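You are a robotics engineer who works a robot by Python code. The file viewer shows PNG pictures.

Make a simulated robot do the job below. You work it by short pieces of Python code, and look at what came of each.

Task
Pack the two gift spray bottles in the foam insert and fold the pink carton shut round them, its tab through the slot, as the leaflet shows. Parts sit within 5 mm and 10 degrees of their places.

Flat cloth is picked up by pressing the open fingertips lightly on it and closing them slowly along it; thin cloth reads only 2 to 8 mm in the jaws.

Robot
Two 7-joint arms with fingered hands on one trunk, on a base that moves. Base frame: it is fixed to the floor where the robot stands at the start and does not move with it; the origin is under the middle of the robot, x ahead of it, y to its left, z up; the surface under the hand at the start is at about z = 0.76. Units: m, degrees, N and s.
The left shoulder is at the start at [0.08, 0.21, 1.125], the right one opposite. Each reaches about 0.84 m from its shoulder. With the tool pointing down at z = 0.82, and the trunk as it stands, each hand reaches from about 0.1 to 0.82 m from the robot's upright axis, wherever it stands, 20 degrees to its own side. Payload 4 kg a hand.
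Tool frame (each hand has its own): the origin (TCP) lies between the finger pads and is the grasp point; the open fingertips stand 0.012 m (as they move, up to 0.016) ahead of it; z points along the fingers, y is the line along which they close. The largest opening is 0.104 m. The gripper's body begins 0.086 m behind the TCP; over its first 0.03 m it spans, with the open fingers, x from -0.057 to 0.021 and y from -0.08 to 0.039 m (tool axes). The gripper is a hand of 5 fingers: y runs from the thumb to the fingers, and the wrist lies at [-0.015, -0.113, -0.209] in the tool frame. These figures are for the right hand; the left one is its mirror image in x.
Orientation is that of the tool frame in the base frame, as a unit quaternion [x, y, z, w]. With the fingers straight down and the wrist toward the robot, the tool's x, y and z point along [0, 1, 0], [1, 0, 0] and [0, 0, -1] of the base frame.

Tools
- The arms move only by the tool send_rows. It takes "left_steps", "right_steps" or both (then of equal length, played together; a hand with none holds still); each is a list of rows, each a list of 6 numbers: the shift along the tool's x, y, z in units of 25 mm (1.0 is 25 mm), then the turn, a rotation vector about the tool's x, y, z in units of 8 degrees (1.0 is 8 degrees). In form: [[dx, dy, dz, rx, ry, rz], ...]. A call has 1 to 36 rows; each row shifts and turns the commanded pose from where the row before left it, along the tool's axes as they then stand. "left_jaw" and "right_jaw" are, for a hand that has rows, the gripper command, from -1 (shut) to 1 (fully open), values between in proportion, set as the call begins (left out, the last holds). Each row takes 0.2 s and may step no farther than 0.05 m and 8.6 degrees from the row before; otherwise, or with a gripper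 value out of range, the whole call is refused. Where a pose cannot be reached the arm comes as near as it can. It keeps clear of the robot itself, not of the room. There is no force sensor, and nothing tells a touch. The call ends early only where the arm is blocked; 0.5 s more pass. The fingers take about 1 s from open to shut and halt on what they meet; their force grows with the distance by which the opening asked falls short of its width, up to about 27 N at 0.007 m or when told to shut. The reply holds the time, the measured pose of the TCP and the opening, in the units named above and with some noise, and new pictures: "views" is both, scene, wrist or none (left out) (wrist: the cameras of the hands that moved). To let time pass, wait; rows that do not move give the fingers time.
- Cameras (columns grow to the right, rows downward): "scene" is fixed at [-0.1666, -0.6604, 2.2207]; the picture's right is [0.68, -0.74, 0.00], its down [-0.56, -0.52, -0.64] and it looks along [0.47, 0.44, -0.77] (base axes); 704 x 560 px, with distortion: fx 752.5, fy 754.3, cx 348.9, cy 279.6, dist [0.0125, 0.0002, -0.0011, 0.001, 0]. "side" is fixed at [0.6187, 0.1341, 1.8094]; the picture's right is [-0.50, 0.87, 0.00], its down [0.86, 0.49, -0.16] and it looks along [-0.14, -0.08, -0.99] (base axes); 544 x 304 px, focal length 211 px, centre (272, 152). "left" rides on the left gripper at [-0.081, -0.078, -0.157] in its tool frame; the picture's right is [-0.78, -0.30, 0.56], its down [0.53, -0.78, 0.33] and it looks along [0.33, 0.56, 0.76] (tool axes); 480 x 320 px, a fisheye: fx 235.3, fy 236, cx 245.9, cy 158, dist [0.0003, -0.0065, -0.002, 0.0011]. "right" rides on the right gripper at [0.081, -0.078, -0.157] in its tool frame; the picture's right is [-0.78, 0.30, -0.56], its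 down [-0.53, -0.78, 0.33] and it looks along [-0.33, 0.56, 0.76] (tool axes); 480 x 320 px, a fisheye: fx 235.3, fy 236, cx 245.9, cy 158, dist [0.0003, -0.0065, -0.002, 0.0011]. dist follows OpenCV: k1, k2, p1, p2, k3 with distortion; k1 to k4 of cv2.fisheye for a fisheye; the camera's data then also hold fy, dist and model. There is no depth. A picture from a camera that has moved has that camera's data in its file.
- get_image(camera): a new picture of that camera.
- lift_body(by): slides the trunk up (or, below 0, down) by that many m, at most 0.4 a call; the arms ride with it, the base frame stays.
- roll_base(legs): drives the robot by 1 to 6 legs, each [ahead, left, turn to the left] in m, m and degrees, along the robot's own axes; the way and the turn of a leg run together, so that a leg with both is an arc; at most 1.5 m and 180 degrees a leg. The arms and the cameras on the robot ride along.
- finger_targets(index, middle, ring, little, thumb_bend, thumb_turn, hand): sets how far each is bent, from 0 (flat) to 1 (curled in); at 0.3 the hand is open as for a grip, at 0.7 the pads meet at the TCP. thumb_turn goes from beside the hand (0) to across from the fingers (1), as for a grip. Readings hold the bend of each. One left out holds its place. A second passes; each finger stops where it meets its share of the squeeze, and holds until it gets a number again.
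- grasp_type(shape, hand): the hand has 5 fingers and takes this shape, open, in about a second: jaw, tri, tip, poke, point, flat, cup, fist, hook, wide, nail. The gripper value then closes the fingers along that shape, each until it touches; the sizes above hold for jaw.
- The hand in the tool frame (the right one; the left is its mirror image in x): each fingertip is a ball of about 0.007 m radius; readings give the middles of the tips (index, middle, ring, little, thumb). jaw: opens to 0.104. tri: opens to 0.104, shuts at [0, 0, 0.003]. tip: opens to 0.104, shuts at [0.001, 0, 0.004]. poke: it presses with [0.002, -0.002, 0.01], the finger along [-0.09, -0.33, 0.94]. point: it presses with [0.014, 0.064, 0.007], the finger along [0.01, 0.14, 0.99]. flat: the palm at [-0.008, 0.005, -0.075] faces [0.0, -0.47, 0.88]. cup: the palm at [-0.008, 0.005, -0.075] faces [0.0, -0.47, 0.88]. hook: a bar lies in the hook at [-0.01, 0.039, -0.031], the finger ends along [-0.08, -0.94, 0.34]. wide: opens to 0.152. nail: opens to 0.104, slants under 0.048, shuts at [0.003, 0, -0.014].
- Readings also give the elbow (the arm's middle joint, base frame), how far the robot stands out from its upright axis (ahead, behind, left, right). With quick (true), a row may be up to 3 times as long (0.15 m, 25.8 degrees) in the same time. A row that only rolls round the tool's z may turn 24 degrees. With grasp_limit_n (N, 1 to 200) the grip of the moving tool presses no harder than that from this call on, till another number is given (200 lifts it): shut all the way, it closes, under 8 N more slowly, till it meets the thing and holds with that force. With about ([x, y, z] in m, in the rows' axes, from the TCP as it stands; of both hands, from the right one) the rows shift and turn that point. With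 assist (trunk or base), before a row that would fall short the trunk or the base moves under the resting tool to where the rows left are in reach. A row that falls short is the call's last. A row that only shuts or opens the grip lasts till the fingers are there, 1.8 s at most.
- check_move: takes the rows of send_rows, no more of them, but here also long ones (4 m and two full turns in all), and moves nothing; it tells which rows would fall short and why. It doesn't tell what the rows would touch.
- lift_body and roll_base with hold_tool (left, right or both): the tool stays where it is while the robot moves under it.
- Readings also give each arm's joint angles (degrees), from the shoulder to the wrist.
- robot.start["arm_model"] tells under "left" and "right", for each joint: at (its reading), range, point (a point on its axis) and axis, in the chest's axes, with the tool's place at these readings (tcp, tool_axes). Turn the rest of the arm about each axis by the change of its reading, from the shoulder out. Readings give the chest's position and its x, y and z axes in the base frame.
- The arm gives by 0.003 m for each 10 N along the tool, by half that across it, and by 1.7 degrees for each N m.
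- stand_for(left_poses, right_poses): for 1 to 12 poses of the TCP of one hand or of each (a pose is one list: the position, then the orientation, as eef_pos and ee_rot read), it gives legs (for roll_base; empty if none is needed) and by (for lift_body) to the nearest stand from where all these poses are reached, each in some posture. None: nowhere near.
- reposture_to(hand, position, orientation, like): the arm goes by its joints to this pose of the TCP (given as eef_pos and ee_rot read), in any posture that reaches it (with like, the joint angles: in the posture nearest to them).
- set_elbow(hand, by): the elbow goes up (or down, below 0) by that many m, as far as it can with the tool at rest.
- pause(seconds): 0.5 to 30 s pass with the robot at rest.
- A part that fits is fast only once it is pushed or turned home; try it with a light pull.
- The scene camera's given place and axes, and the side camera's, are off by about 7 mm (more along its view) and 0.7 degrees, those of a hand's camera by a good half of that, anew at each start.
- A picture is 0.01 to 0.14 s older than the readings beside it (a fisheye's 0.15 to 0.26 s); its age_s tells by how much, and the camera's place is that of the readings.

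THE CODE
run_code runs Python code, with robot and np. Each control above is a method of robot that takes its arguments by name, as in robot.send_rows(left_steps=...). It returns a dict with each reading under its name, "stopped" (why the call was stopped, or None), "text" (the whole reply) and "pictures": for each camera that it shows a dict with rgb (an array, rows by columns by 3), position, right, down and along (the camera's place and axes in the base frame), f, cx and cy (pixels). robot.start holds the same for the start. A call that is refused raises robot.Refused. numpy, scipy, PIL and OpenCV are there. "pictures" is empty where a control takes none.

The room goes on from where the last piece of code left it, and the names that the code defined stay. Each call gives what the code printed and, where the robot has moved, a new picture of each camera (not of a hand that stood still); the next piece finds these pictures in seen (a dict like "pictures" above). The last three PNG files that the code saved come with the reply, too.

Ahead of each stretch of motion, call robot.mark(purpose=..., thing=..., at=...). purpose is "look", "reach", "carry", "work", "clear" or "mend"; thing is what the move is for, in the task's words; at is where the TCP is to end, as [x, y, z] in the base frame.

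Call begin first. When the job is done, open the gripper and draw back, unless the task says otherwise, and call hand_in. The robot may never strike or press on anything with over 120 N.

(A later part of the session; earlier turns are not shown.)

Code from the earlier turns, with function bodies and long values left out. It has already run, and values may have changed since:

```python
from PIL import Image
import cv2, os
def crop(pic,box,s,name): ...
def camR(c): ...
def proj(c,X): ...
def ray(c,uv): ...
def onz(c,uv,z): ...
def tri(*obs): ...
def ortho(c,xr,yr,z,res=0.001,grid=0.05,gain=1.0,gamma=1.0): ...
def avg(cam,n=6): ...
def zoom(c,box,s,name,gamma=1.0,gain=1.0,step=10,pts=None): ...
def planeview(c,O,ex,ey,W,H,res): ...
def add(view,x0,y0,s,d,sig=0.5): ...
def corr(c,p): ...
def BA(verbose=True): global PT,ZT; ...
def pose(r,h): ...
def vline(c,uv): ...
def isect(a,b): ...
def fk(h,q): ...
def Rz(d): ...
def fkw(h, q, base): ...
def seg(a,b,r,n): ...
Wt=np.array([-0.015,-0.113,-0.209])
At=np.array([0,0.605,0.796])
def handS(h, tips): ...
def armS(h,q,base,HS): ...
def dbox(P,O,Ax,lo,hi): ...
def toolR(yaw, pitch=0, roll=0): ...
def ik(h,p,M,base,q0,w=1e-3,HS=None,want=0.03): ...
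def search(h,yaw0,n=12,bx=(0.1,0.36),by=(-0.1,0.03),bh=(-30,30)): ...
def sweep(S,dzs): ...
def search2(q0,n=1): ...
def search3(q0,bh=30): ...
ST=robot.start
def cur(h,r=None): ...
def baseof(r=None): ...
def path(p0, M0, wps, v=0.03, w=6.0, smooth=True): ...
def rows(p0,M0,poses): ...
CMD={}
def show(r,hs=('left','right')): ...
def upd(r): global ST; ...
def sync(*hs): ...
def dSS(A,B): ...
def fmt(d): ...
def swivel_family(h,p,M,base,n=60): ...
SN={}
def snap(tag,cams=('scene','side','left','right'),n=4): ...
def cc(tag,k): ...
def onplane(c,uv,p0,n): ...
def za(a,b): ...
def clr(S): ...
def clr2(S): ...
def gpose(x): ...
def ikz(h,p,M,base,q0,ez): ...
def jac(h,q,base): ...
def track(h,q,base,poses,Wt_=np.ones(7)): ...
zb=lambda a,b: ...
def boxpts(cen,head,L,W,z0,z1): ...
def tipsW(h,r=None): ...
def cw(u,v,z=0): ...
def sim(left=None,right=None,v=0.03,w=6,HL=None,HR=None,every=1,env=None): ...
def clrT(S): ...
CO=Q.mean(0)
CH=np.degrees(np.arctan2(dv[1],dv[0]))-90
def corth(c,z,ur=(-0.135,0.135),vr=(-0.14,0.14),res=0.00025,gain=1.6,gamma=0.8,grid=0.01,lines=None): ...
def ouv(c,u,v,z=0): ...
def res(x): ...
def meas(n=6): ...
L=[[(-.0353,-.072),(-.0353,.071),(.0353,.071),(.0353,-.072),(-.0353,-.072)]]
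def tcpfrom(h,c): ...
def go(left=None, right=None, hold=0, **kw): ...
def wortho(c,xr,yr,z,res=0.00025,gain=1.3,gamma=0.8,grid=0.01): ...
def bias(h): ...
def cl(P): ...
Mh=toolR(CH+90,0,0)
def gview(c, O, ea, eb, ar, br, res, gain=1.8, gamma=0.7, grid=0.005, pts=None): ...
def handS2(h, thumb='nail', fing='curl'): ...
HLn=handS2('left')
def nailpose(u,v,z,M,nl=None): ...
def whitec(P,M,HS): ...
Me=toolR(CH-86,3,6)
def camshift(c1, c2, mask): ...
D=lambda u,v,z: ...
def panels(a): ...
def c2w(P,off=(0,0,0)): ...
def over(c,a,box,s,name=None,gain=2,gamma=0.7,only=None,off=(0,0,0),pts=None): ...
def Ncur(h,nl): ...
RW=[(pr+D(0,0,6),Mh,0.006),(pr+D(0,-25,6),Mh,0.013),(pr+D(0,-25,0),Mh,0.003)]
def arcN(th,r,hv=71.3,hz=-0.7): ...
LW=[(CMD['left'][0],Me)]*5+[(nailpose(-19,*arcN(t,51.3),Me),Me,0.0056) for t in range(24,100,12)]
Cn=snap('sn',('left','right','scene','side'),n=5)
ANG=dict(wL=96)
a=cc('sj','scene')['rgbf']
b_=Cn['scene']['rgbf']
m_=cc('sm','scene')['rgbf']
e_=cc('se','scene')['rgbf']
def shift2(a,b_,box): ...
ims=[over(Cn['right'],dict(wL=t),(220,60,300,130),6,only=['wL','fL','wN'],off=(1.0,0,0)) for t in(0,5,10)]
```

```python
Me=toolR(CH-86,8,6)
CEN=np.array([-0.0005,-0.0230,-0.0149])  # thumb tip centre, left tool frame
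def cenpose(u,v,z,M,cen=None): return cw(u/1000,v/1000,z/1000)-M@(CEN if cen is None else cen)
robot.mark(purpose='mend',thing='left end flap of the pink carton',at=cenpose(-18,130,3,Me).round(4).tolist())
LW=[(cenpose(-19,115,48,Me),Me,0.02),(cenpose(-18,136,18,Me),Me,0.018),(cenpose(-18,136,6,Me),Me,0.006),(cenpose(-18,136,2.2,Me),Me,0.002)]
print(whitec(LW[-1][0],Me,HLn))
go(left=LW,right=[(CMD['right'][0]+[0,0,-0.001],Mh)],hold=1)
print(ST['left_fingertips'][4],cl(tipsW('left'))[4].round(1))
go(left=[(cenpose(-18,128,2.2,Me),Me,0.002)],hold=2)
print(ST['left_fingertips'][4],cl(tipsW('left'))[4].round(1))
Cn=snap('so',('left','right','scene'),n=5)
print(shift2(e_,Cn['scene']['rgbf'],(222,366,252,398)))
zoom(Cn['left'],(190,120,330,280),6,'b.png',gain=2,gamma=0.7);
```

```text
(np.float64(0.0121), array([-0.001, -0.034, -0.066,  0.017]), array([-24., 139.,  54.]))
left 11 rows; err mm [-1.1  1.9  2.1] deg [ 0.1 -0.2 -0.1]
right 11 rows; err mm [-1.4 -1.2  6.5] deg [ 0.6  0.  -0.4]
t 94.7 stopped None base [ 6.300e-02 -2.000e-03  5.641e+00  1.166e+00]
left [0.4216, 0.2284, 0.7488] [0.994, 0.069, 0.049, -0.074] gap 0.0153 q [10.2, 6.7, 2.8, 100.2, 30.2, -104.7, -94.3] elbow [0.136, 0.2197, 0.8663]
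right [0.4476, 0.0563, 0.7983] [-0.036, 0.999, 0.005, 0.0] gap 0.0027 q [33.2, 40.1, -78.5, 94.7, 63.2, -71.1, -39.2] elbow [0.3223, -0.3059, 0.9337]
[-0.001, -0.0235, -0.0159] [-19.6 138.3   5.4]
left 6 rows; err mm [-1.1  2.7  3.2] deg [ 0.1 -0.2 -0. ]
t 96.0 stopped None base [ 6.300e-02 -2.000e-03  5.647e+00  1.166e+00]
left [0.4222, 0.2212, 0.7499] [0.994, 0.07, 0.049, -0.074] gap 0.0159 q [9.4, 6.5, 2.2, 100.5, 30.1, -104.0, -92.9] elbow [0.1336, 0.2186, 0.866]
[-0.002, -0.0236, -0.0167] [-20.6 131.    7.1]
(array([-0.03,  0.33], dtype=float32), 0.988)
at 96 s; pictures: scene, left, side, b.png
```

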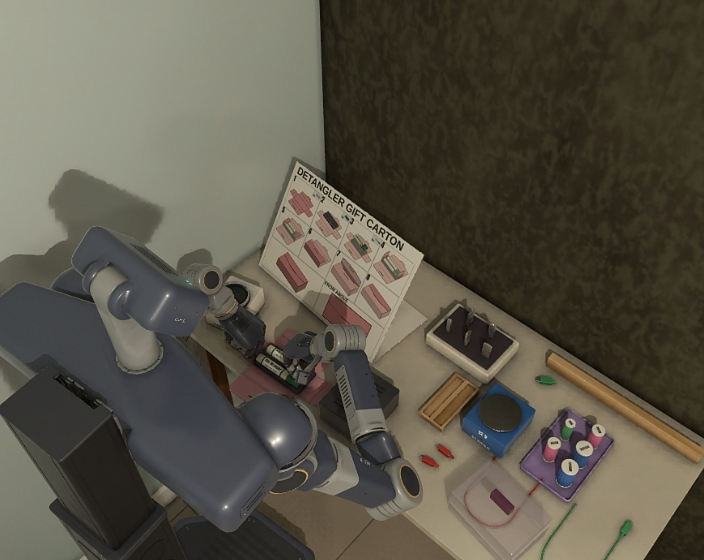

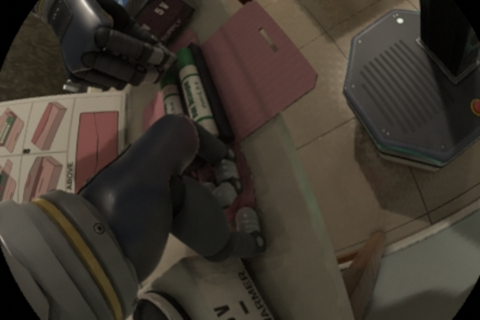

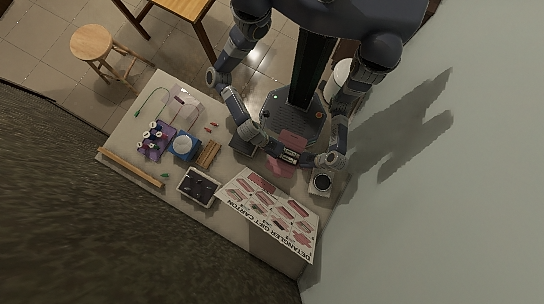

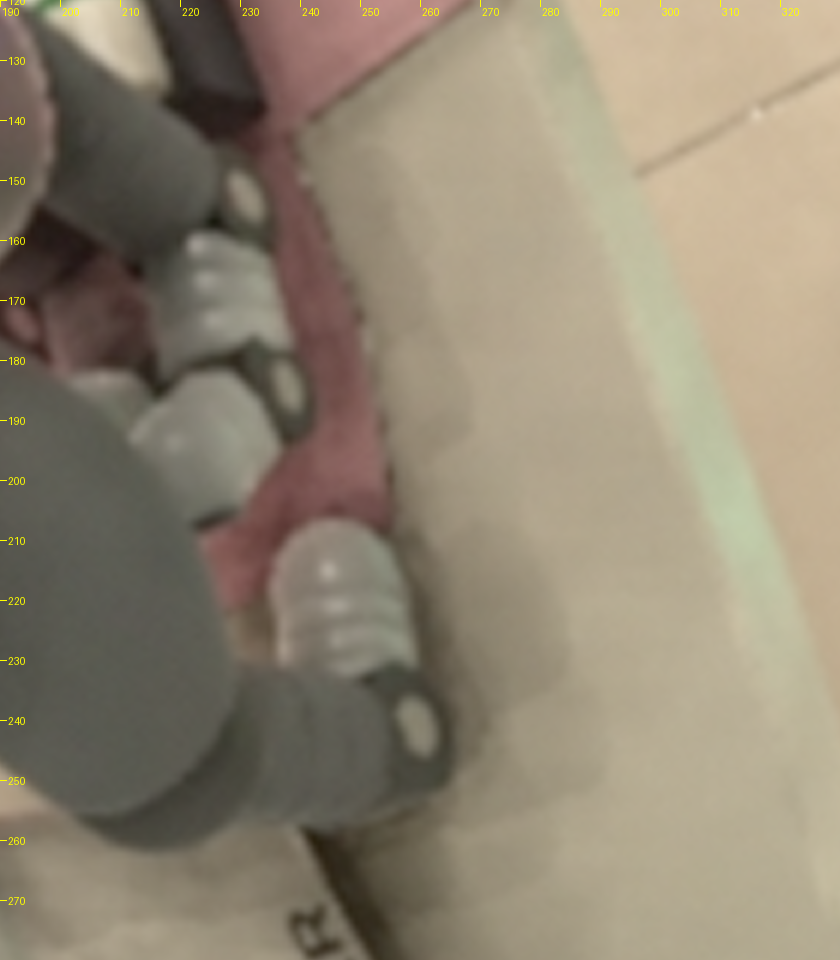

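```python
def arcC(th,r,s=1,hv=70.8,hz=-0.7,off=(4.3,6.0)): return s*(hv+r*np.cos(np.radians(th))+off[0]),hz+r*np.sin(np.radians(th))+off[1]
robot.mark(purpose='work',thing='left end wall of the pink carton',at=cenpose(-18,*arcC(95,52.2),Me).round(4).tolist())
LW=[(cenpose(-18,127.2,3.0,Me),Me,0.002)]+[(cenpose(-18,*arcC(t,52.2),Me),Me,0.0047) for t in (5,15,25,35)]
go(left=LW,hold=2)
print(ST['left_fingertips'][4],cl(tipsW('left'))[4].round(1),arcC(35,52.2))
Cn=snap('sp',('left','right','scene'),n=5)
print(shift2(e_,Cn['scene']['rgbf'],(222,366,252,398)))
ANG=dict(wL=33); OFF=(1.0,-0.7,0)
ims=[over(Cn['left'],ANG,(200,130,310,260),6,only=['wL','fL','wN'],off=OFF),zoom(Cn['left'],(200,130,310,260),6,None,gain=2,gamma=0.7)]
Image.fromarray(np.hstack([np.array(i) for i in ims])).save('a.png')
over(Cn['scene'],ANG,(220,320,290,390),12,'b.png',off=OFF,only=['wL','fL','wN']);
```

```text
left 11 rows; err mm [-0.2 -0.7  1. ] deg [-0.  -0.2 -0.1]
t 98.3 stopped None base [ 6.300e-02 -2.000e-03  5.630e+00  1.166e+00]
left [0.4239, 0.2077, 0.7807] [0.994, 0.069, 0.049, -0.073] gap 0.017 q [7.9, 8.6, 1.2, 104.7, 31.1, -108.3, -87.6] elbow [0.146, 0.219, 0.869]
[-0.0021, -0.0235, -0.0153] [-19.9 117.6  36.5] (np.float64(117.85973671188536), np.float64(35.24068997752461))
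(array([0.01, 0.22], dtype=float32), 0.994)
at 98 s; pictures: scene, left, side, a.png, b.png
```

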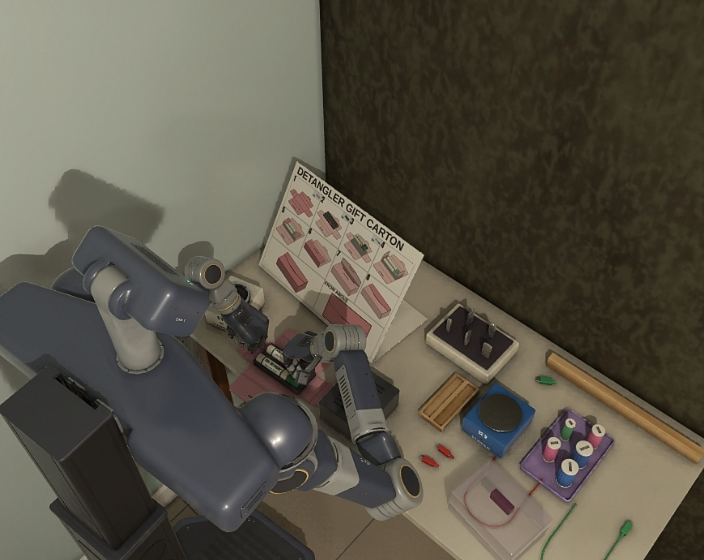

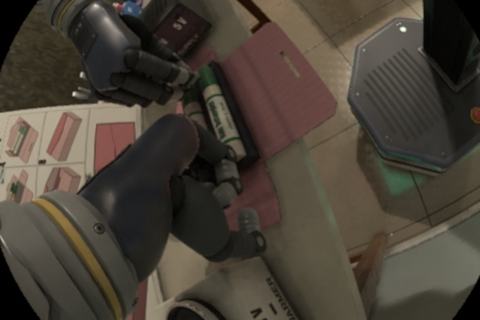

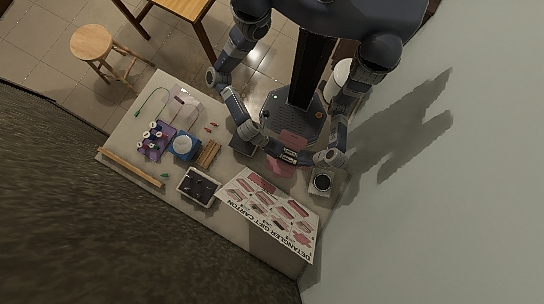

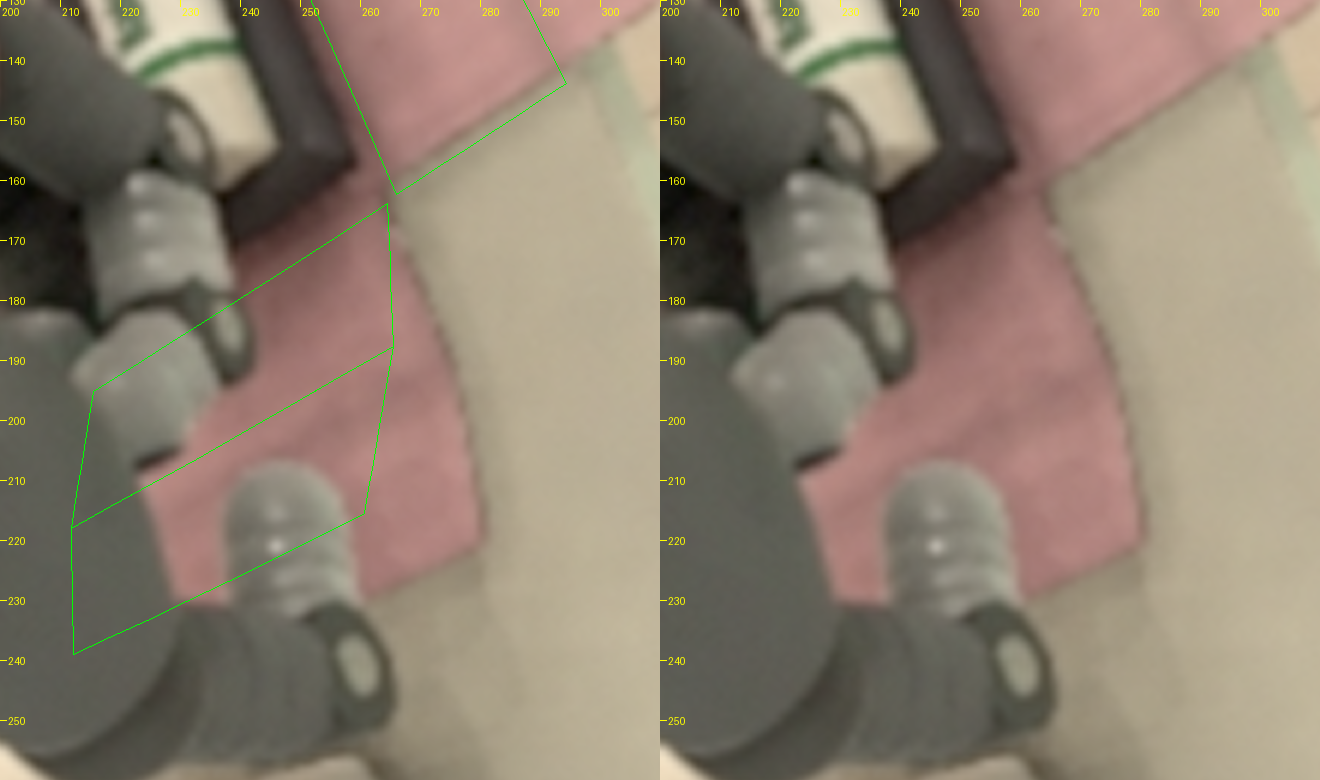

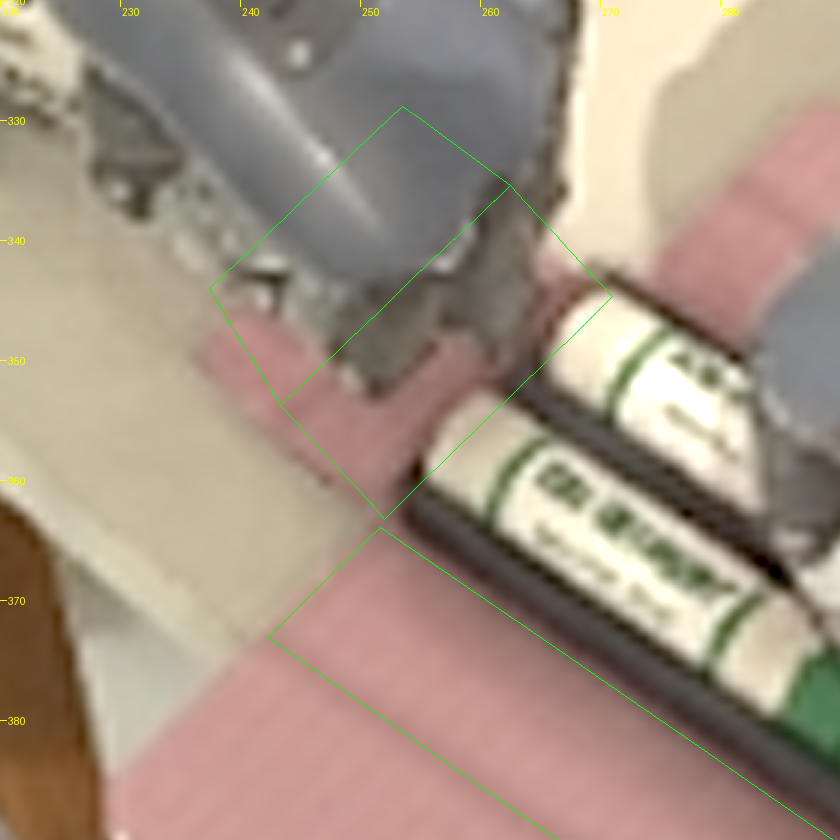

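```python
def carry(h,dx,dy,dth,about):
    p,M=CMD[h]; a=np.array([about[0],about[1],0.]); return Rz(dth)@(p-a)+a+[dx,dy,0],Rz(dth)@M
robot.mark(purpose='mend',thing='pink carton, slid to the table edge',at=(CMD['right'][0]+[-0.055,0.017,0]).round(4).tolist())
p1,M1=carry('right',-0.009,0,-0.7,CO); p1=p1+[0,0,0.001]
go(right=[(p1,M1,0.003)],hold=2)
Cn=snap('sq',('left','right','scene'),n=5)
print(shift2(e_,Cn['scene']['rgbf'],(222,366,252,398)))
IN=[[(-.0315,-.068),(-.0315,.0675),(.0325,.0675),(.0325,-.068),(-.0315,-.068)]]
i1=corth(cc('sp','right'),0,ur=(-0.13,0.06),vr=(-0.14,0.10),res=0.0003,lines=L+IN); i2=corth(Cn['right'],0,ur=(-0.13,0.06),vr=(-0.14,0.10),res=0.0003,lines=L+IN)
Image.fromarray(np.hstack([np.array(i1),np.array(i2)])).save('a.png')
i1=corth(cc('sp','left'),0,ur=(-0.13,0.06),vr=(-0.10,0.14),res=0.0003,lines=L+IN); i2=corth(Cn['left'],0,ur=(-0.13,0.06),vr=(-0.10,0.14),res=0.0003,lines=L+IN)
Image.fromarray(np.hstack([np.array(i1),np.array(i2)])).save('b.png')
```

```text
right 6 rows; err mm [ 0.7 -1.1  5.3] deg [ 0.4 -0.3 -0.5]
t 99.6 stopped None base [ 6.300e-02 -2.000e-03  5.641e+00  1.166e+00]
right [0.44, 0.0564, 0.7981] [-0.029, 1.0, 0.003, 0.003] gap 0.0031 q [34.3, 39.0, -79.6, 96.9, 61.0, -71.3, -37.2] elbow [0.3172, -0.3097, 0.9331]
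(array([0.02, 0.13], dtype=float32), 0.997)
at 100 s; pictures: scene, right, side, a.png, b.png
```

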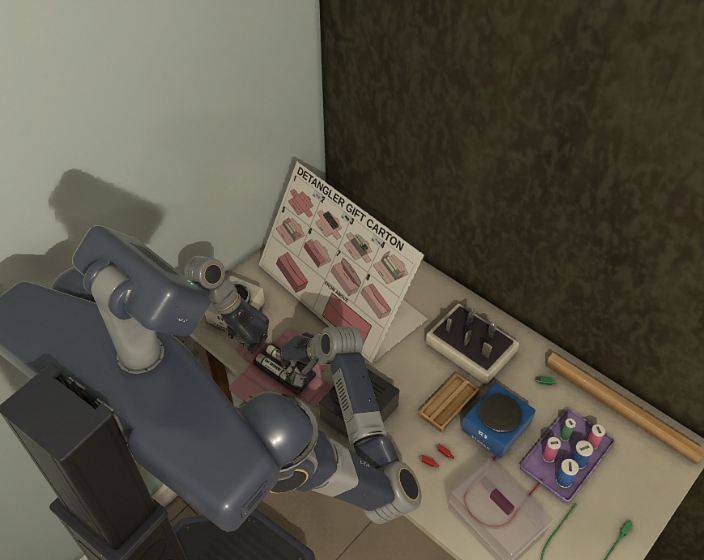

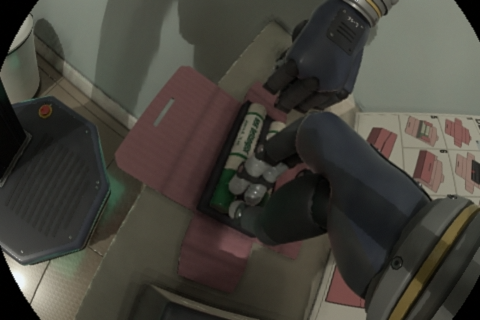

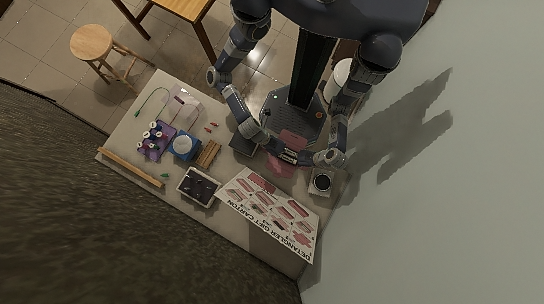

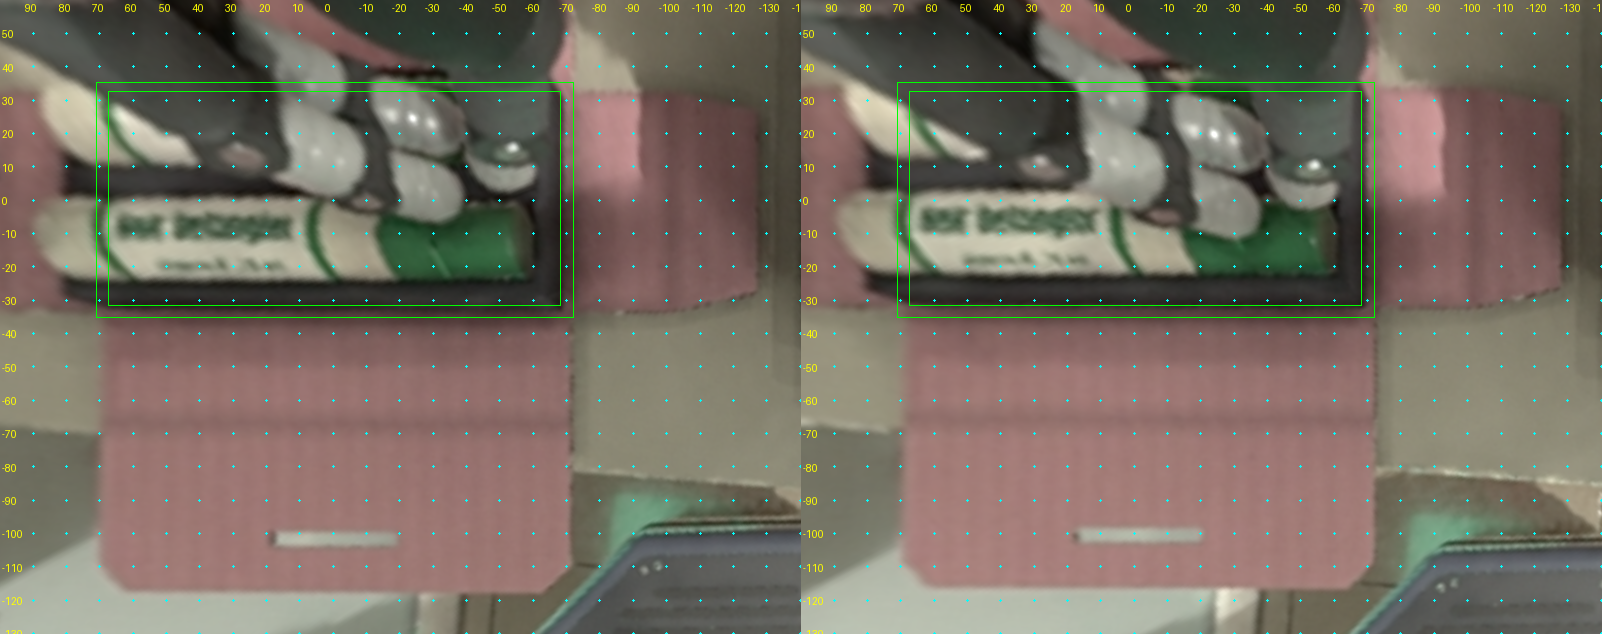

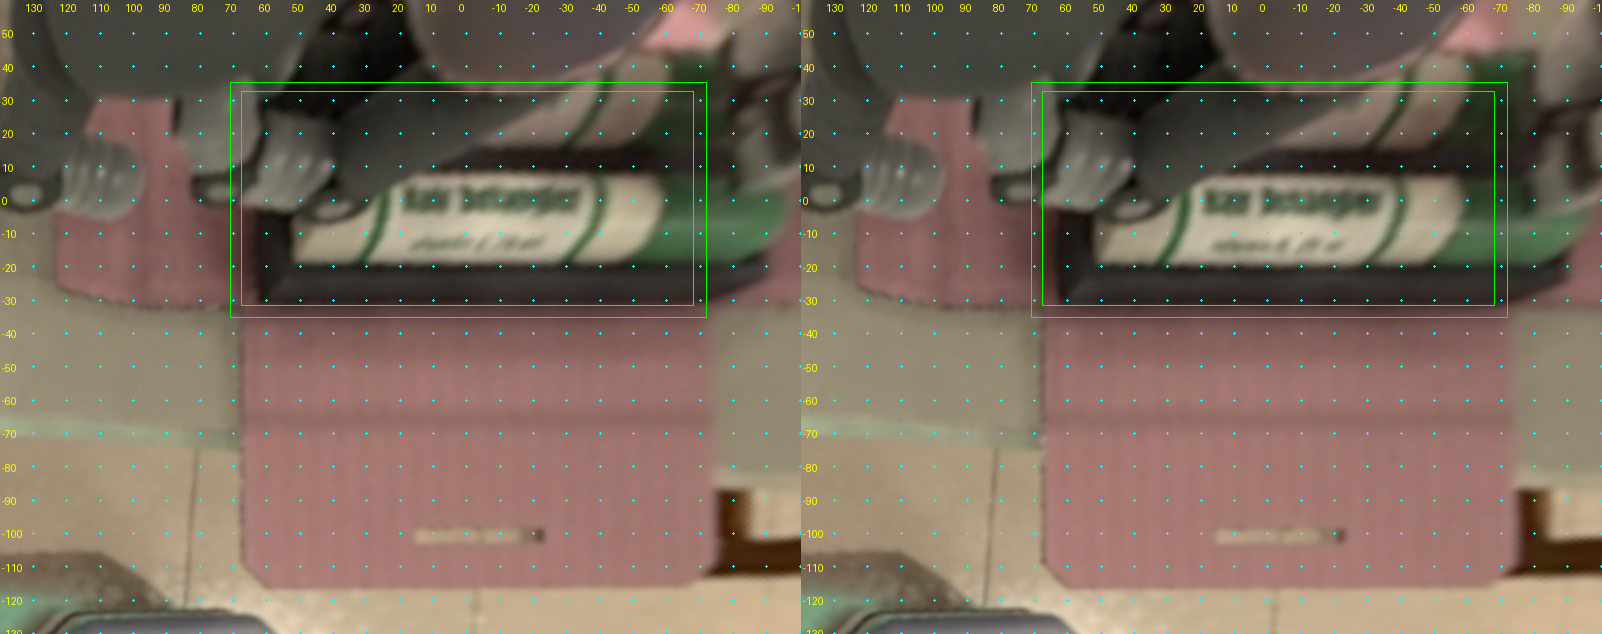

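```python
c=cc('s2','side')
ortho(c,(-1.0,0.2),(-0.7,0.7),0.0,res=0.0013,grid=0.1,gain=1.5,gamma=0.7).save('a.png')
ortho(cc('s4','side') if 'side' in SN['s4'] else cc('s3','side'),(-1.0,0.2),(-0.7,0.7),0.3,res=0.0013,grid=0.1,gain=1.5,gamma=0.7).save('b.png')
ortho(cc('s0','side'),(-1.0,0.2),(-0.7,0.7),0.0,res=0.0013,grid=0.1,gain=1.5,gamma=0.7).save('c.png')
```

```text
at 100 s; pictures: a.png, b.png, c.png
```

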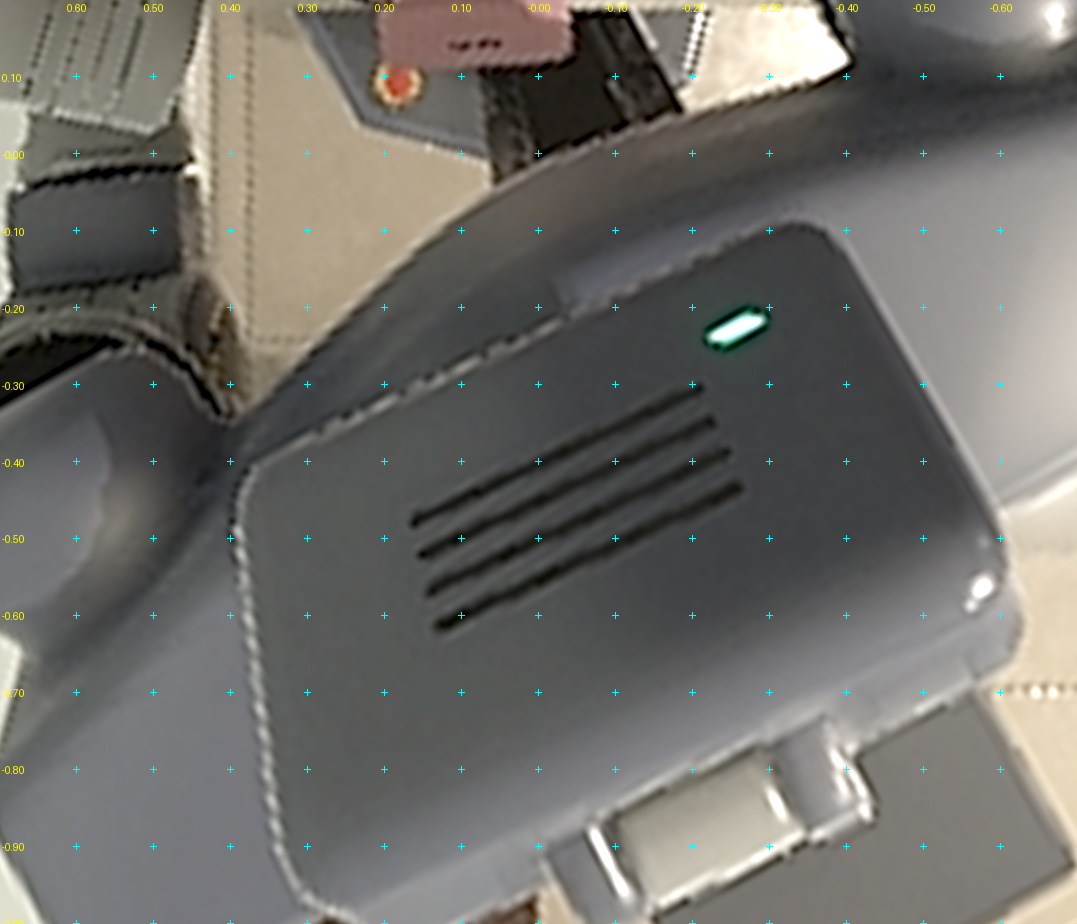

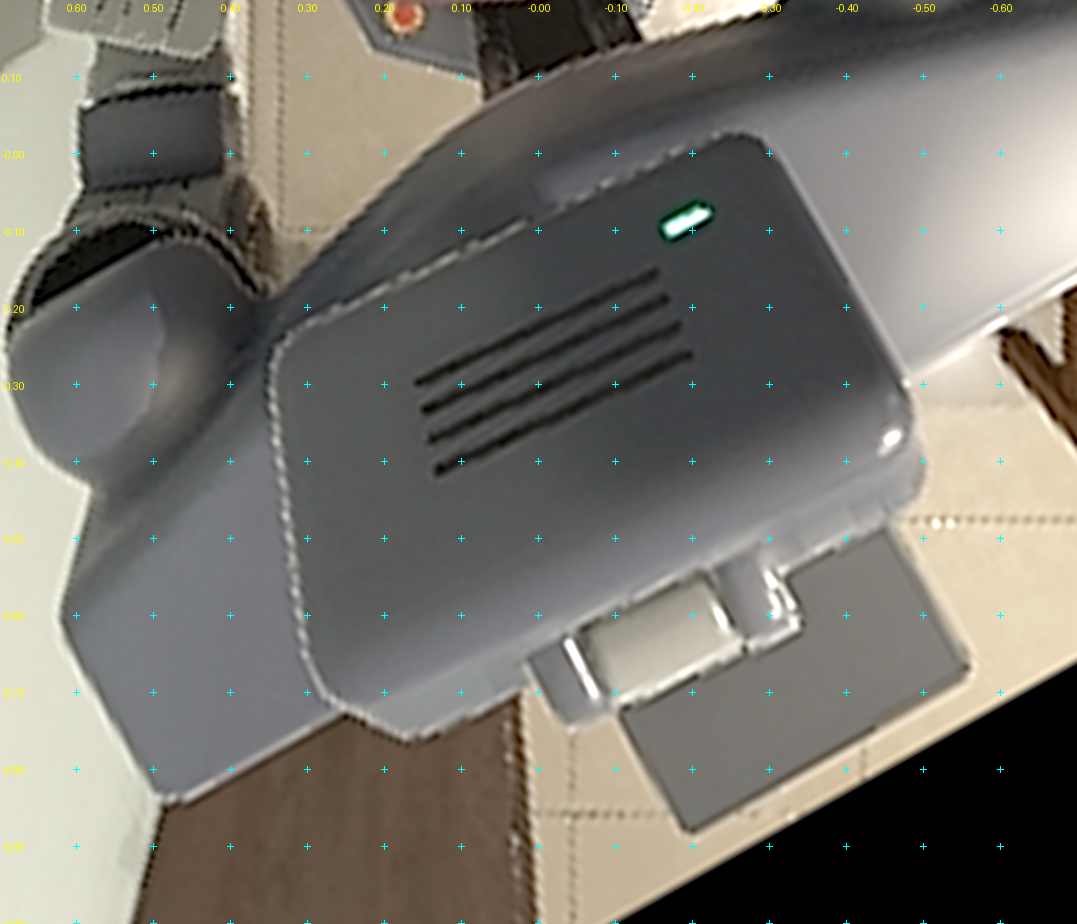

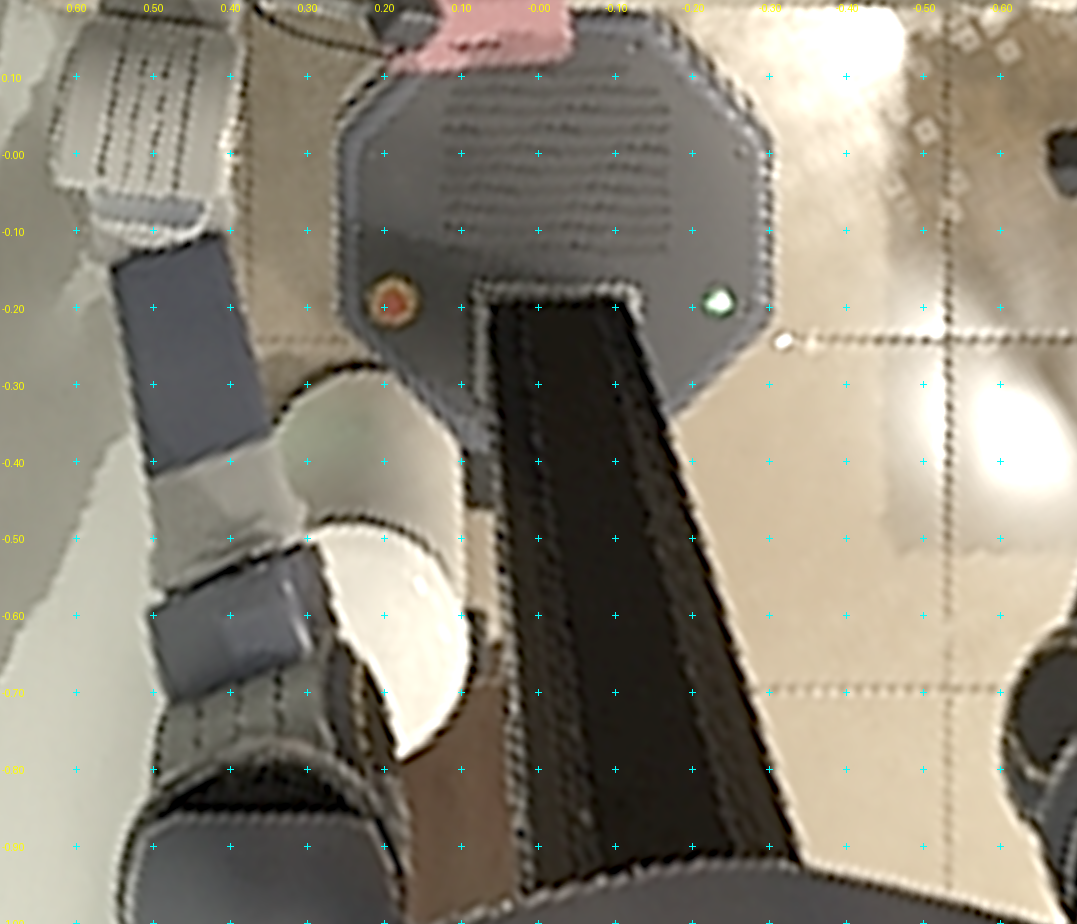

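```python
import datetime
S=snap('c2a')
from PIL import Image
def sv(c,name,s=1.5,gain=1.3,gamma=0.8):
    im=np.clip(255*(np.clip(c['rgb'].astype(float)*gain/255,0,1))**gamma,0,255).astype(np.uint8)
    Image.fromarray(im).resize((int(im.shape[1]*s),int(im.shape[0]*s)),Image.BICUBIC).save(name)
sv(S['scene'],'a.png',1.6); sv(S['side'],'b.png',2.2); sv(S['left'],'c.png',2)
```

```text
at 100 s; pictures: a.png, b.png, c.png
```

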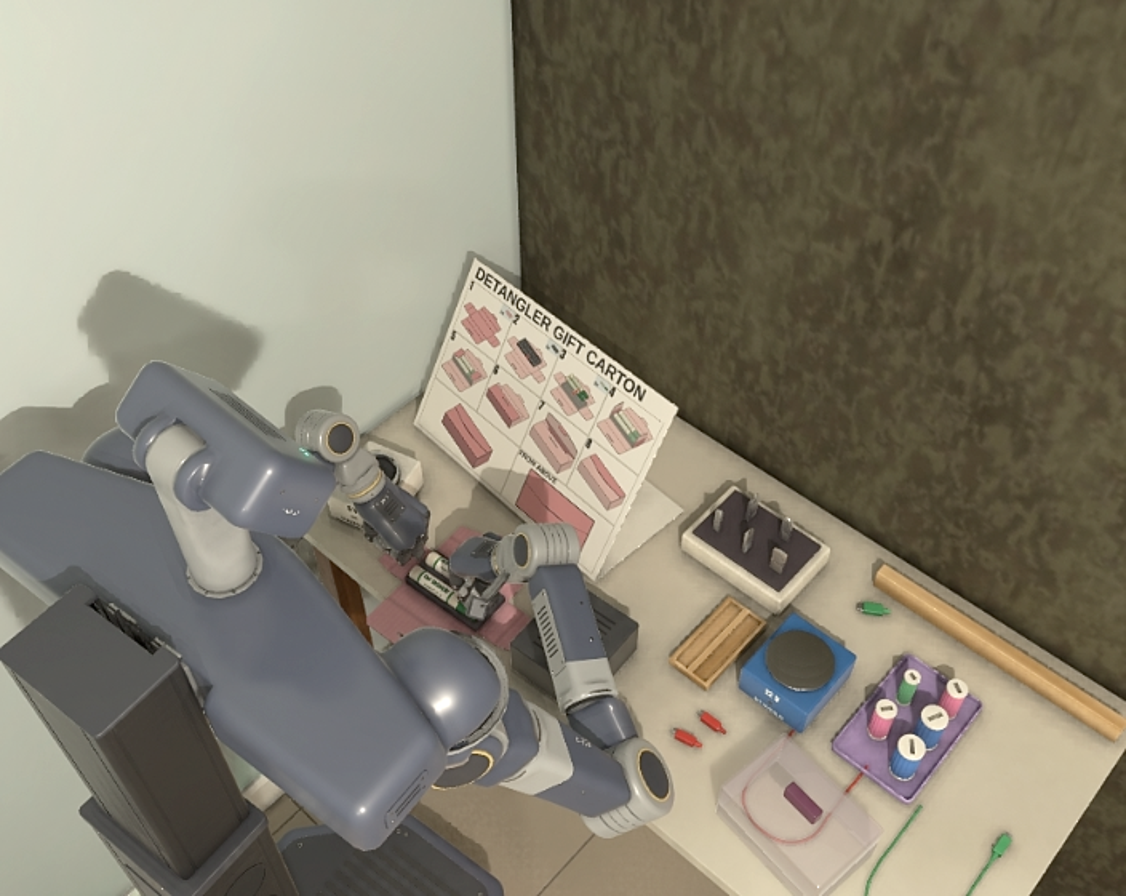

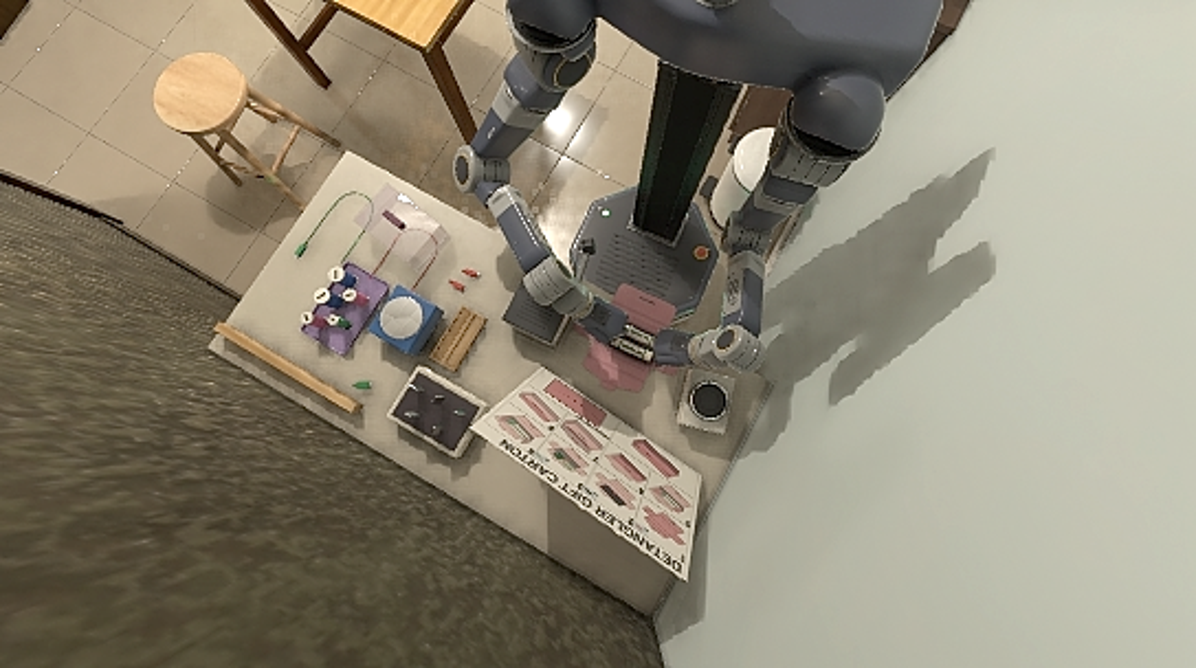

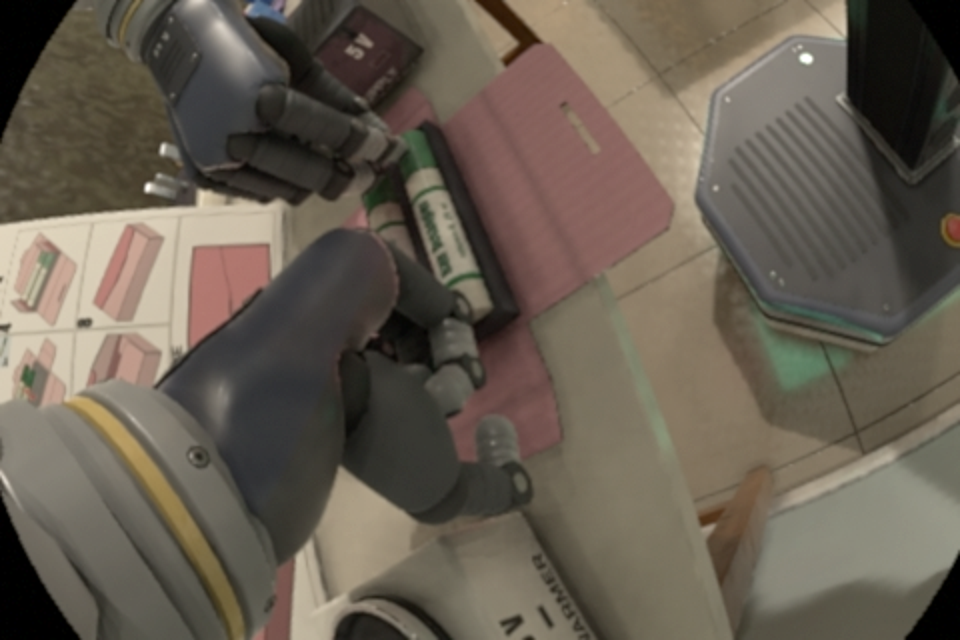

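```python
def handJ(h,gap=0.06,tri_=True):
    # jaw/tri hand at a given gap, interpolated joints
    f=np.clip(gap/0.104,0,1)
    S=[seg(Wt,Wt+0.085*At,0.031,5)]
    for dx in(-0.022,0,0.02): S.append(seg(Wt+0.10*At+[dx*0.7,0,0],Wt+0.17*At+[dx,0,0],0.021,4))
    Js=np.array([(0.027,-0.068),(0.038,-0.028),(0.024,-0.006),(0.008,0.004)]);Jo=np.array([(0.03,-0.068),(0.056,-0.036),(0.061,-0.014),(0.059,0.004)]);Jc=np.array([(0.022,-0.068),(0.033,-0.029),(0.006,-0.029),(-0.005,-0.048)])
    for i,(x,dz) in enumerate(((0.008,0),(-0.009,0),(-0.026,-0.004),(-0.04,-0.012))):
        J=Jc if (tri_ and i>=2) else Js*(1-f)+Jo*f
        for a,b_ in zip(J[:-1],J[1:]): S.append(seg([x,a[0],a[1]+dz],[x,b_[0],b_[1]+dz],0.008,4))
    Ts=np.array([(-0.028,-0.088,0.018),(-0.026,-0.066,0.017),(-0.028,-0.048,0.011),(-0.019,-0.017,0.009),(-0.008,0.003,0.0075)]);To=np.array([(-0.034,-0.088,0.018),(-0.042,-0.068,0.017),(-0.052,-0.052,0.011),(-0.058,-0.02,0.009),(-0.06,0.002,0.0075)])
    J=Ts*(1-f)+To*f
    for a,b_ in zip(J[:-1],J[1:]): S.append(seg([0.001,a[0],a[1]],[0.001,b_[0],b_[1]],(a[2],b_[2]),4))
    S.append([[0.085,-0.083,-0.170,0.023]]); S.append(seg([0.084,-0.083,-0.165],Wt+0.045*At,0.012,6)); S.append(seg([0.07,-0.095,-0.18],[0.02,-0.11,-0.20],0.008,4))
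    S=np.vstack(S)
    if h=='left': S[:,0]*=-1
    return S
TH=np.array([0,-0.038,0.004])
def tp(P,M,t=TH): return (np.array(P,float)-M@t,M)
def trial(b,h,start,wps,HS):
    pl=path(*start,wps,0.03,6); qs=track(h,ST[h+'_joint angles'],b,pl); mins={}
    for q in qs:
        for k,x in clrT(armS(h,q,b,HS)).items(): mins[k]=min(mins.get(k,9),x)
    err=max(np.linalg.norm(fkw(h,q,b)[0]-p[0]) for q,p in zip(qs,pl))
    print(h,len(pl),'err',round(err,4),{k:round(float(x),3) for k,x in mins.items() if x<0.06})
    for i in list(range(0,len(qs),5))+[-1]: print('   ',qs[i].round(0),fkw(h,qs[i],b)[2][3].round(2))
b0=baseof(); print(b0)
for db in(0,-0.08):
    b=b0+[db,0,0,0]; print('base',b)
    ML=toolR(-28,-62); MR=toolR(35,-62); MP=toolR(42,-80)
    sL=(CMD['left'][0]+[db,0,0],CMD['left'][1]); sR=(CMD['right'][0]+[db,0,0],CMD['right'][1])
    wl=[(sL[0]+[-0.03,0,0.03],toolR(-75,-8)),tp((0.31,0.26,0.765),ML),tp((0.36,0.24,0.75),ML),tp((0.38,0.22,0.81),ML),tp((0.39,0.17,0.80),ML)]
    wr=[(sR[0]+[-0.02,0,0.04],toolR(88,-5)),(np.array([0.29,0.03,0.80]),toolR(50,-65)),(np.array([0.30,0.07,0.762]),MP),(np.array([0.346,0.105,0.762]),MP),(np.array([0.288,0.125,0.762]),MP),(np.array([0.25,0.06,0.762]),MP),tp((0.31,-0.01,0.75),MR),tp((0.36,0.01,0.75),MR),tp((0.38,0.03,0.81),MR),tp((0.39,0.08,0.80),MR)]
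    trial(b,'left',sL,wl,handJ('left')); trial(b,'right',sR,wr,handJ('right'))
```

```text
[ 6.27000000e-02 -1.80000000e-03  5.64104216e+00  1.16630000e+00]
base [ 6.27000000e-02 -1.80000000e-03  5.64104216e+00  1.16630000e+00]
left 23 err 0.0001 {'wy': -0.006, 'white': 0.025, 'table': -0.003}
    [   9.    9.    3.  105.   35. -111.  -86.] [0.14 0.22 0.87]
    [  25.   -1.    7.  109.   57. -110.  -86.] [0.1  0.2  0.87]
    [  38.  -16.   18.  104.   81. -106. -101.] [0.05 0.14 0.88]
    [  47.  -23.   21.   88.  102. -106. -111.] [0.04 0.1  0.9 ]
    [  46.  -27.    4.  100.  102.  -87. -107.] [0.03 0.09 0.91]
    [  46.  -33.   -4.  101.  101.  -80. -114.] [0.01 0.08 0.92]
right 36 err 0.3023 {'power': -0.011, 'table': 0.011}
    [ 37.  38. -80. 101.  60. -72. -34.] [ 0.31 -0.31  0.93]
    [  94.   32. -134.  120.   52.  -40.  -38.] [ 0.15 -0.38  0.92]
    [  19.   96. -147.  123.  118.   98.  -78.] [ 0.45 -0.28  1.22]
    [  57.   32. -147.   78.   69.   99.  -46.] [ 0.26 -0.34  0.92]
    [   8.   20. -138.   57.   85.  104.  -44.] [ 0.28 -0.22  0.89]
    [   8.   24. -147.   68.   99.  115.  -51.] [ 0.3  -0.22  0.9 ]
    [  34.   44. -147.   93.  101.  101.  -51.] [ 0.35 -0.32  0.96]
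    [  29.   42. -146.   97.  104.   88.  -62.] [ 0.35 -0.3   0.96]
    [  29.   42. -146.   97.  104.   88.  -62.] [ 0.35 -0.3   0.96]
base [-1.73000000e-02 -1.80000000e-03  5.64104216e+00  1.16630000e+00]
left 23 err 0.0001 {'wy': -0.006, 'white': 0.042, 'table': -0.003}
    [  10.    8.    3.  105.   35. -111.  -86.] [0.06 0.22 0.87]
    [  24.    1.    6.  107.   57. -109.  -85.] [0.03 0.21 0.87]
    [ 33. -10.  14. 100.  79. -98. -97.] [-0.01  0.17  0.87]
    [  40.  -17.   12.   86.  103.  -90. -111.] [-0.03  0.13  0.89]
    [  36.  -16.   -2.   95.  103.  -71. -106.] [-0.04  0.15  0.88]
    [  34.  -20.  -10.   95.  105.  -62. -112.] [-0.06  0.14  0.89]
right 36 err 0.0961 {'power': 0.044, 'table': -0.01}
    [ 37.  38. -80. 102.  60. -72. -33.] [ 0.22 -0.31  0.93]
    [  91.   28. -125.  117.   57.  -45.  -43.] [ 0.08 -0.36  0.91]
    [ 107.   39. -147.  107.  163.  -19. -153.] [ 0.03 -0.4   0.94]
    [ 107.   18. -147.   65.  164.  -62. -172.] [ 0.05 -0.31  0.89]
    [ 101.    1. -147.   41.  164.  -74. -172.] [ 0.07 -0.22  0.87]
    [ 107.   15. -147.   49.  164.  -75. -172.] [ 0.05 -0.29  0.88]
    [ 107.   21. -147.   83.  164.  -36. -172.] [ 0.05 -0.32  0.89]
    [ 107.    9. -147.   88.  164.  -19. -172.] [ 0.06 -0.26  0.87]
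    [ 107.    9. -147.   88.  164.  -19. -172.] [ 0.06 -0.26  0.87]
at 100 s; pictures: none, as the robot has not moved
```

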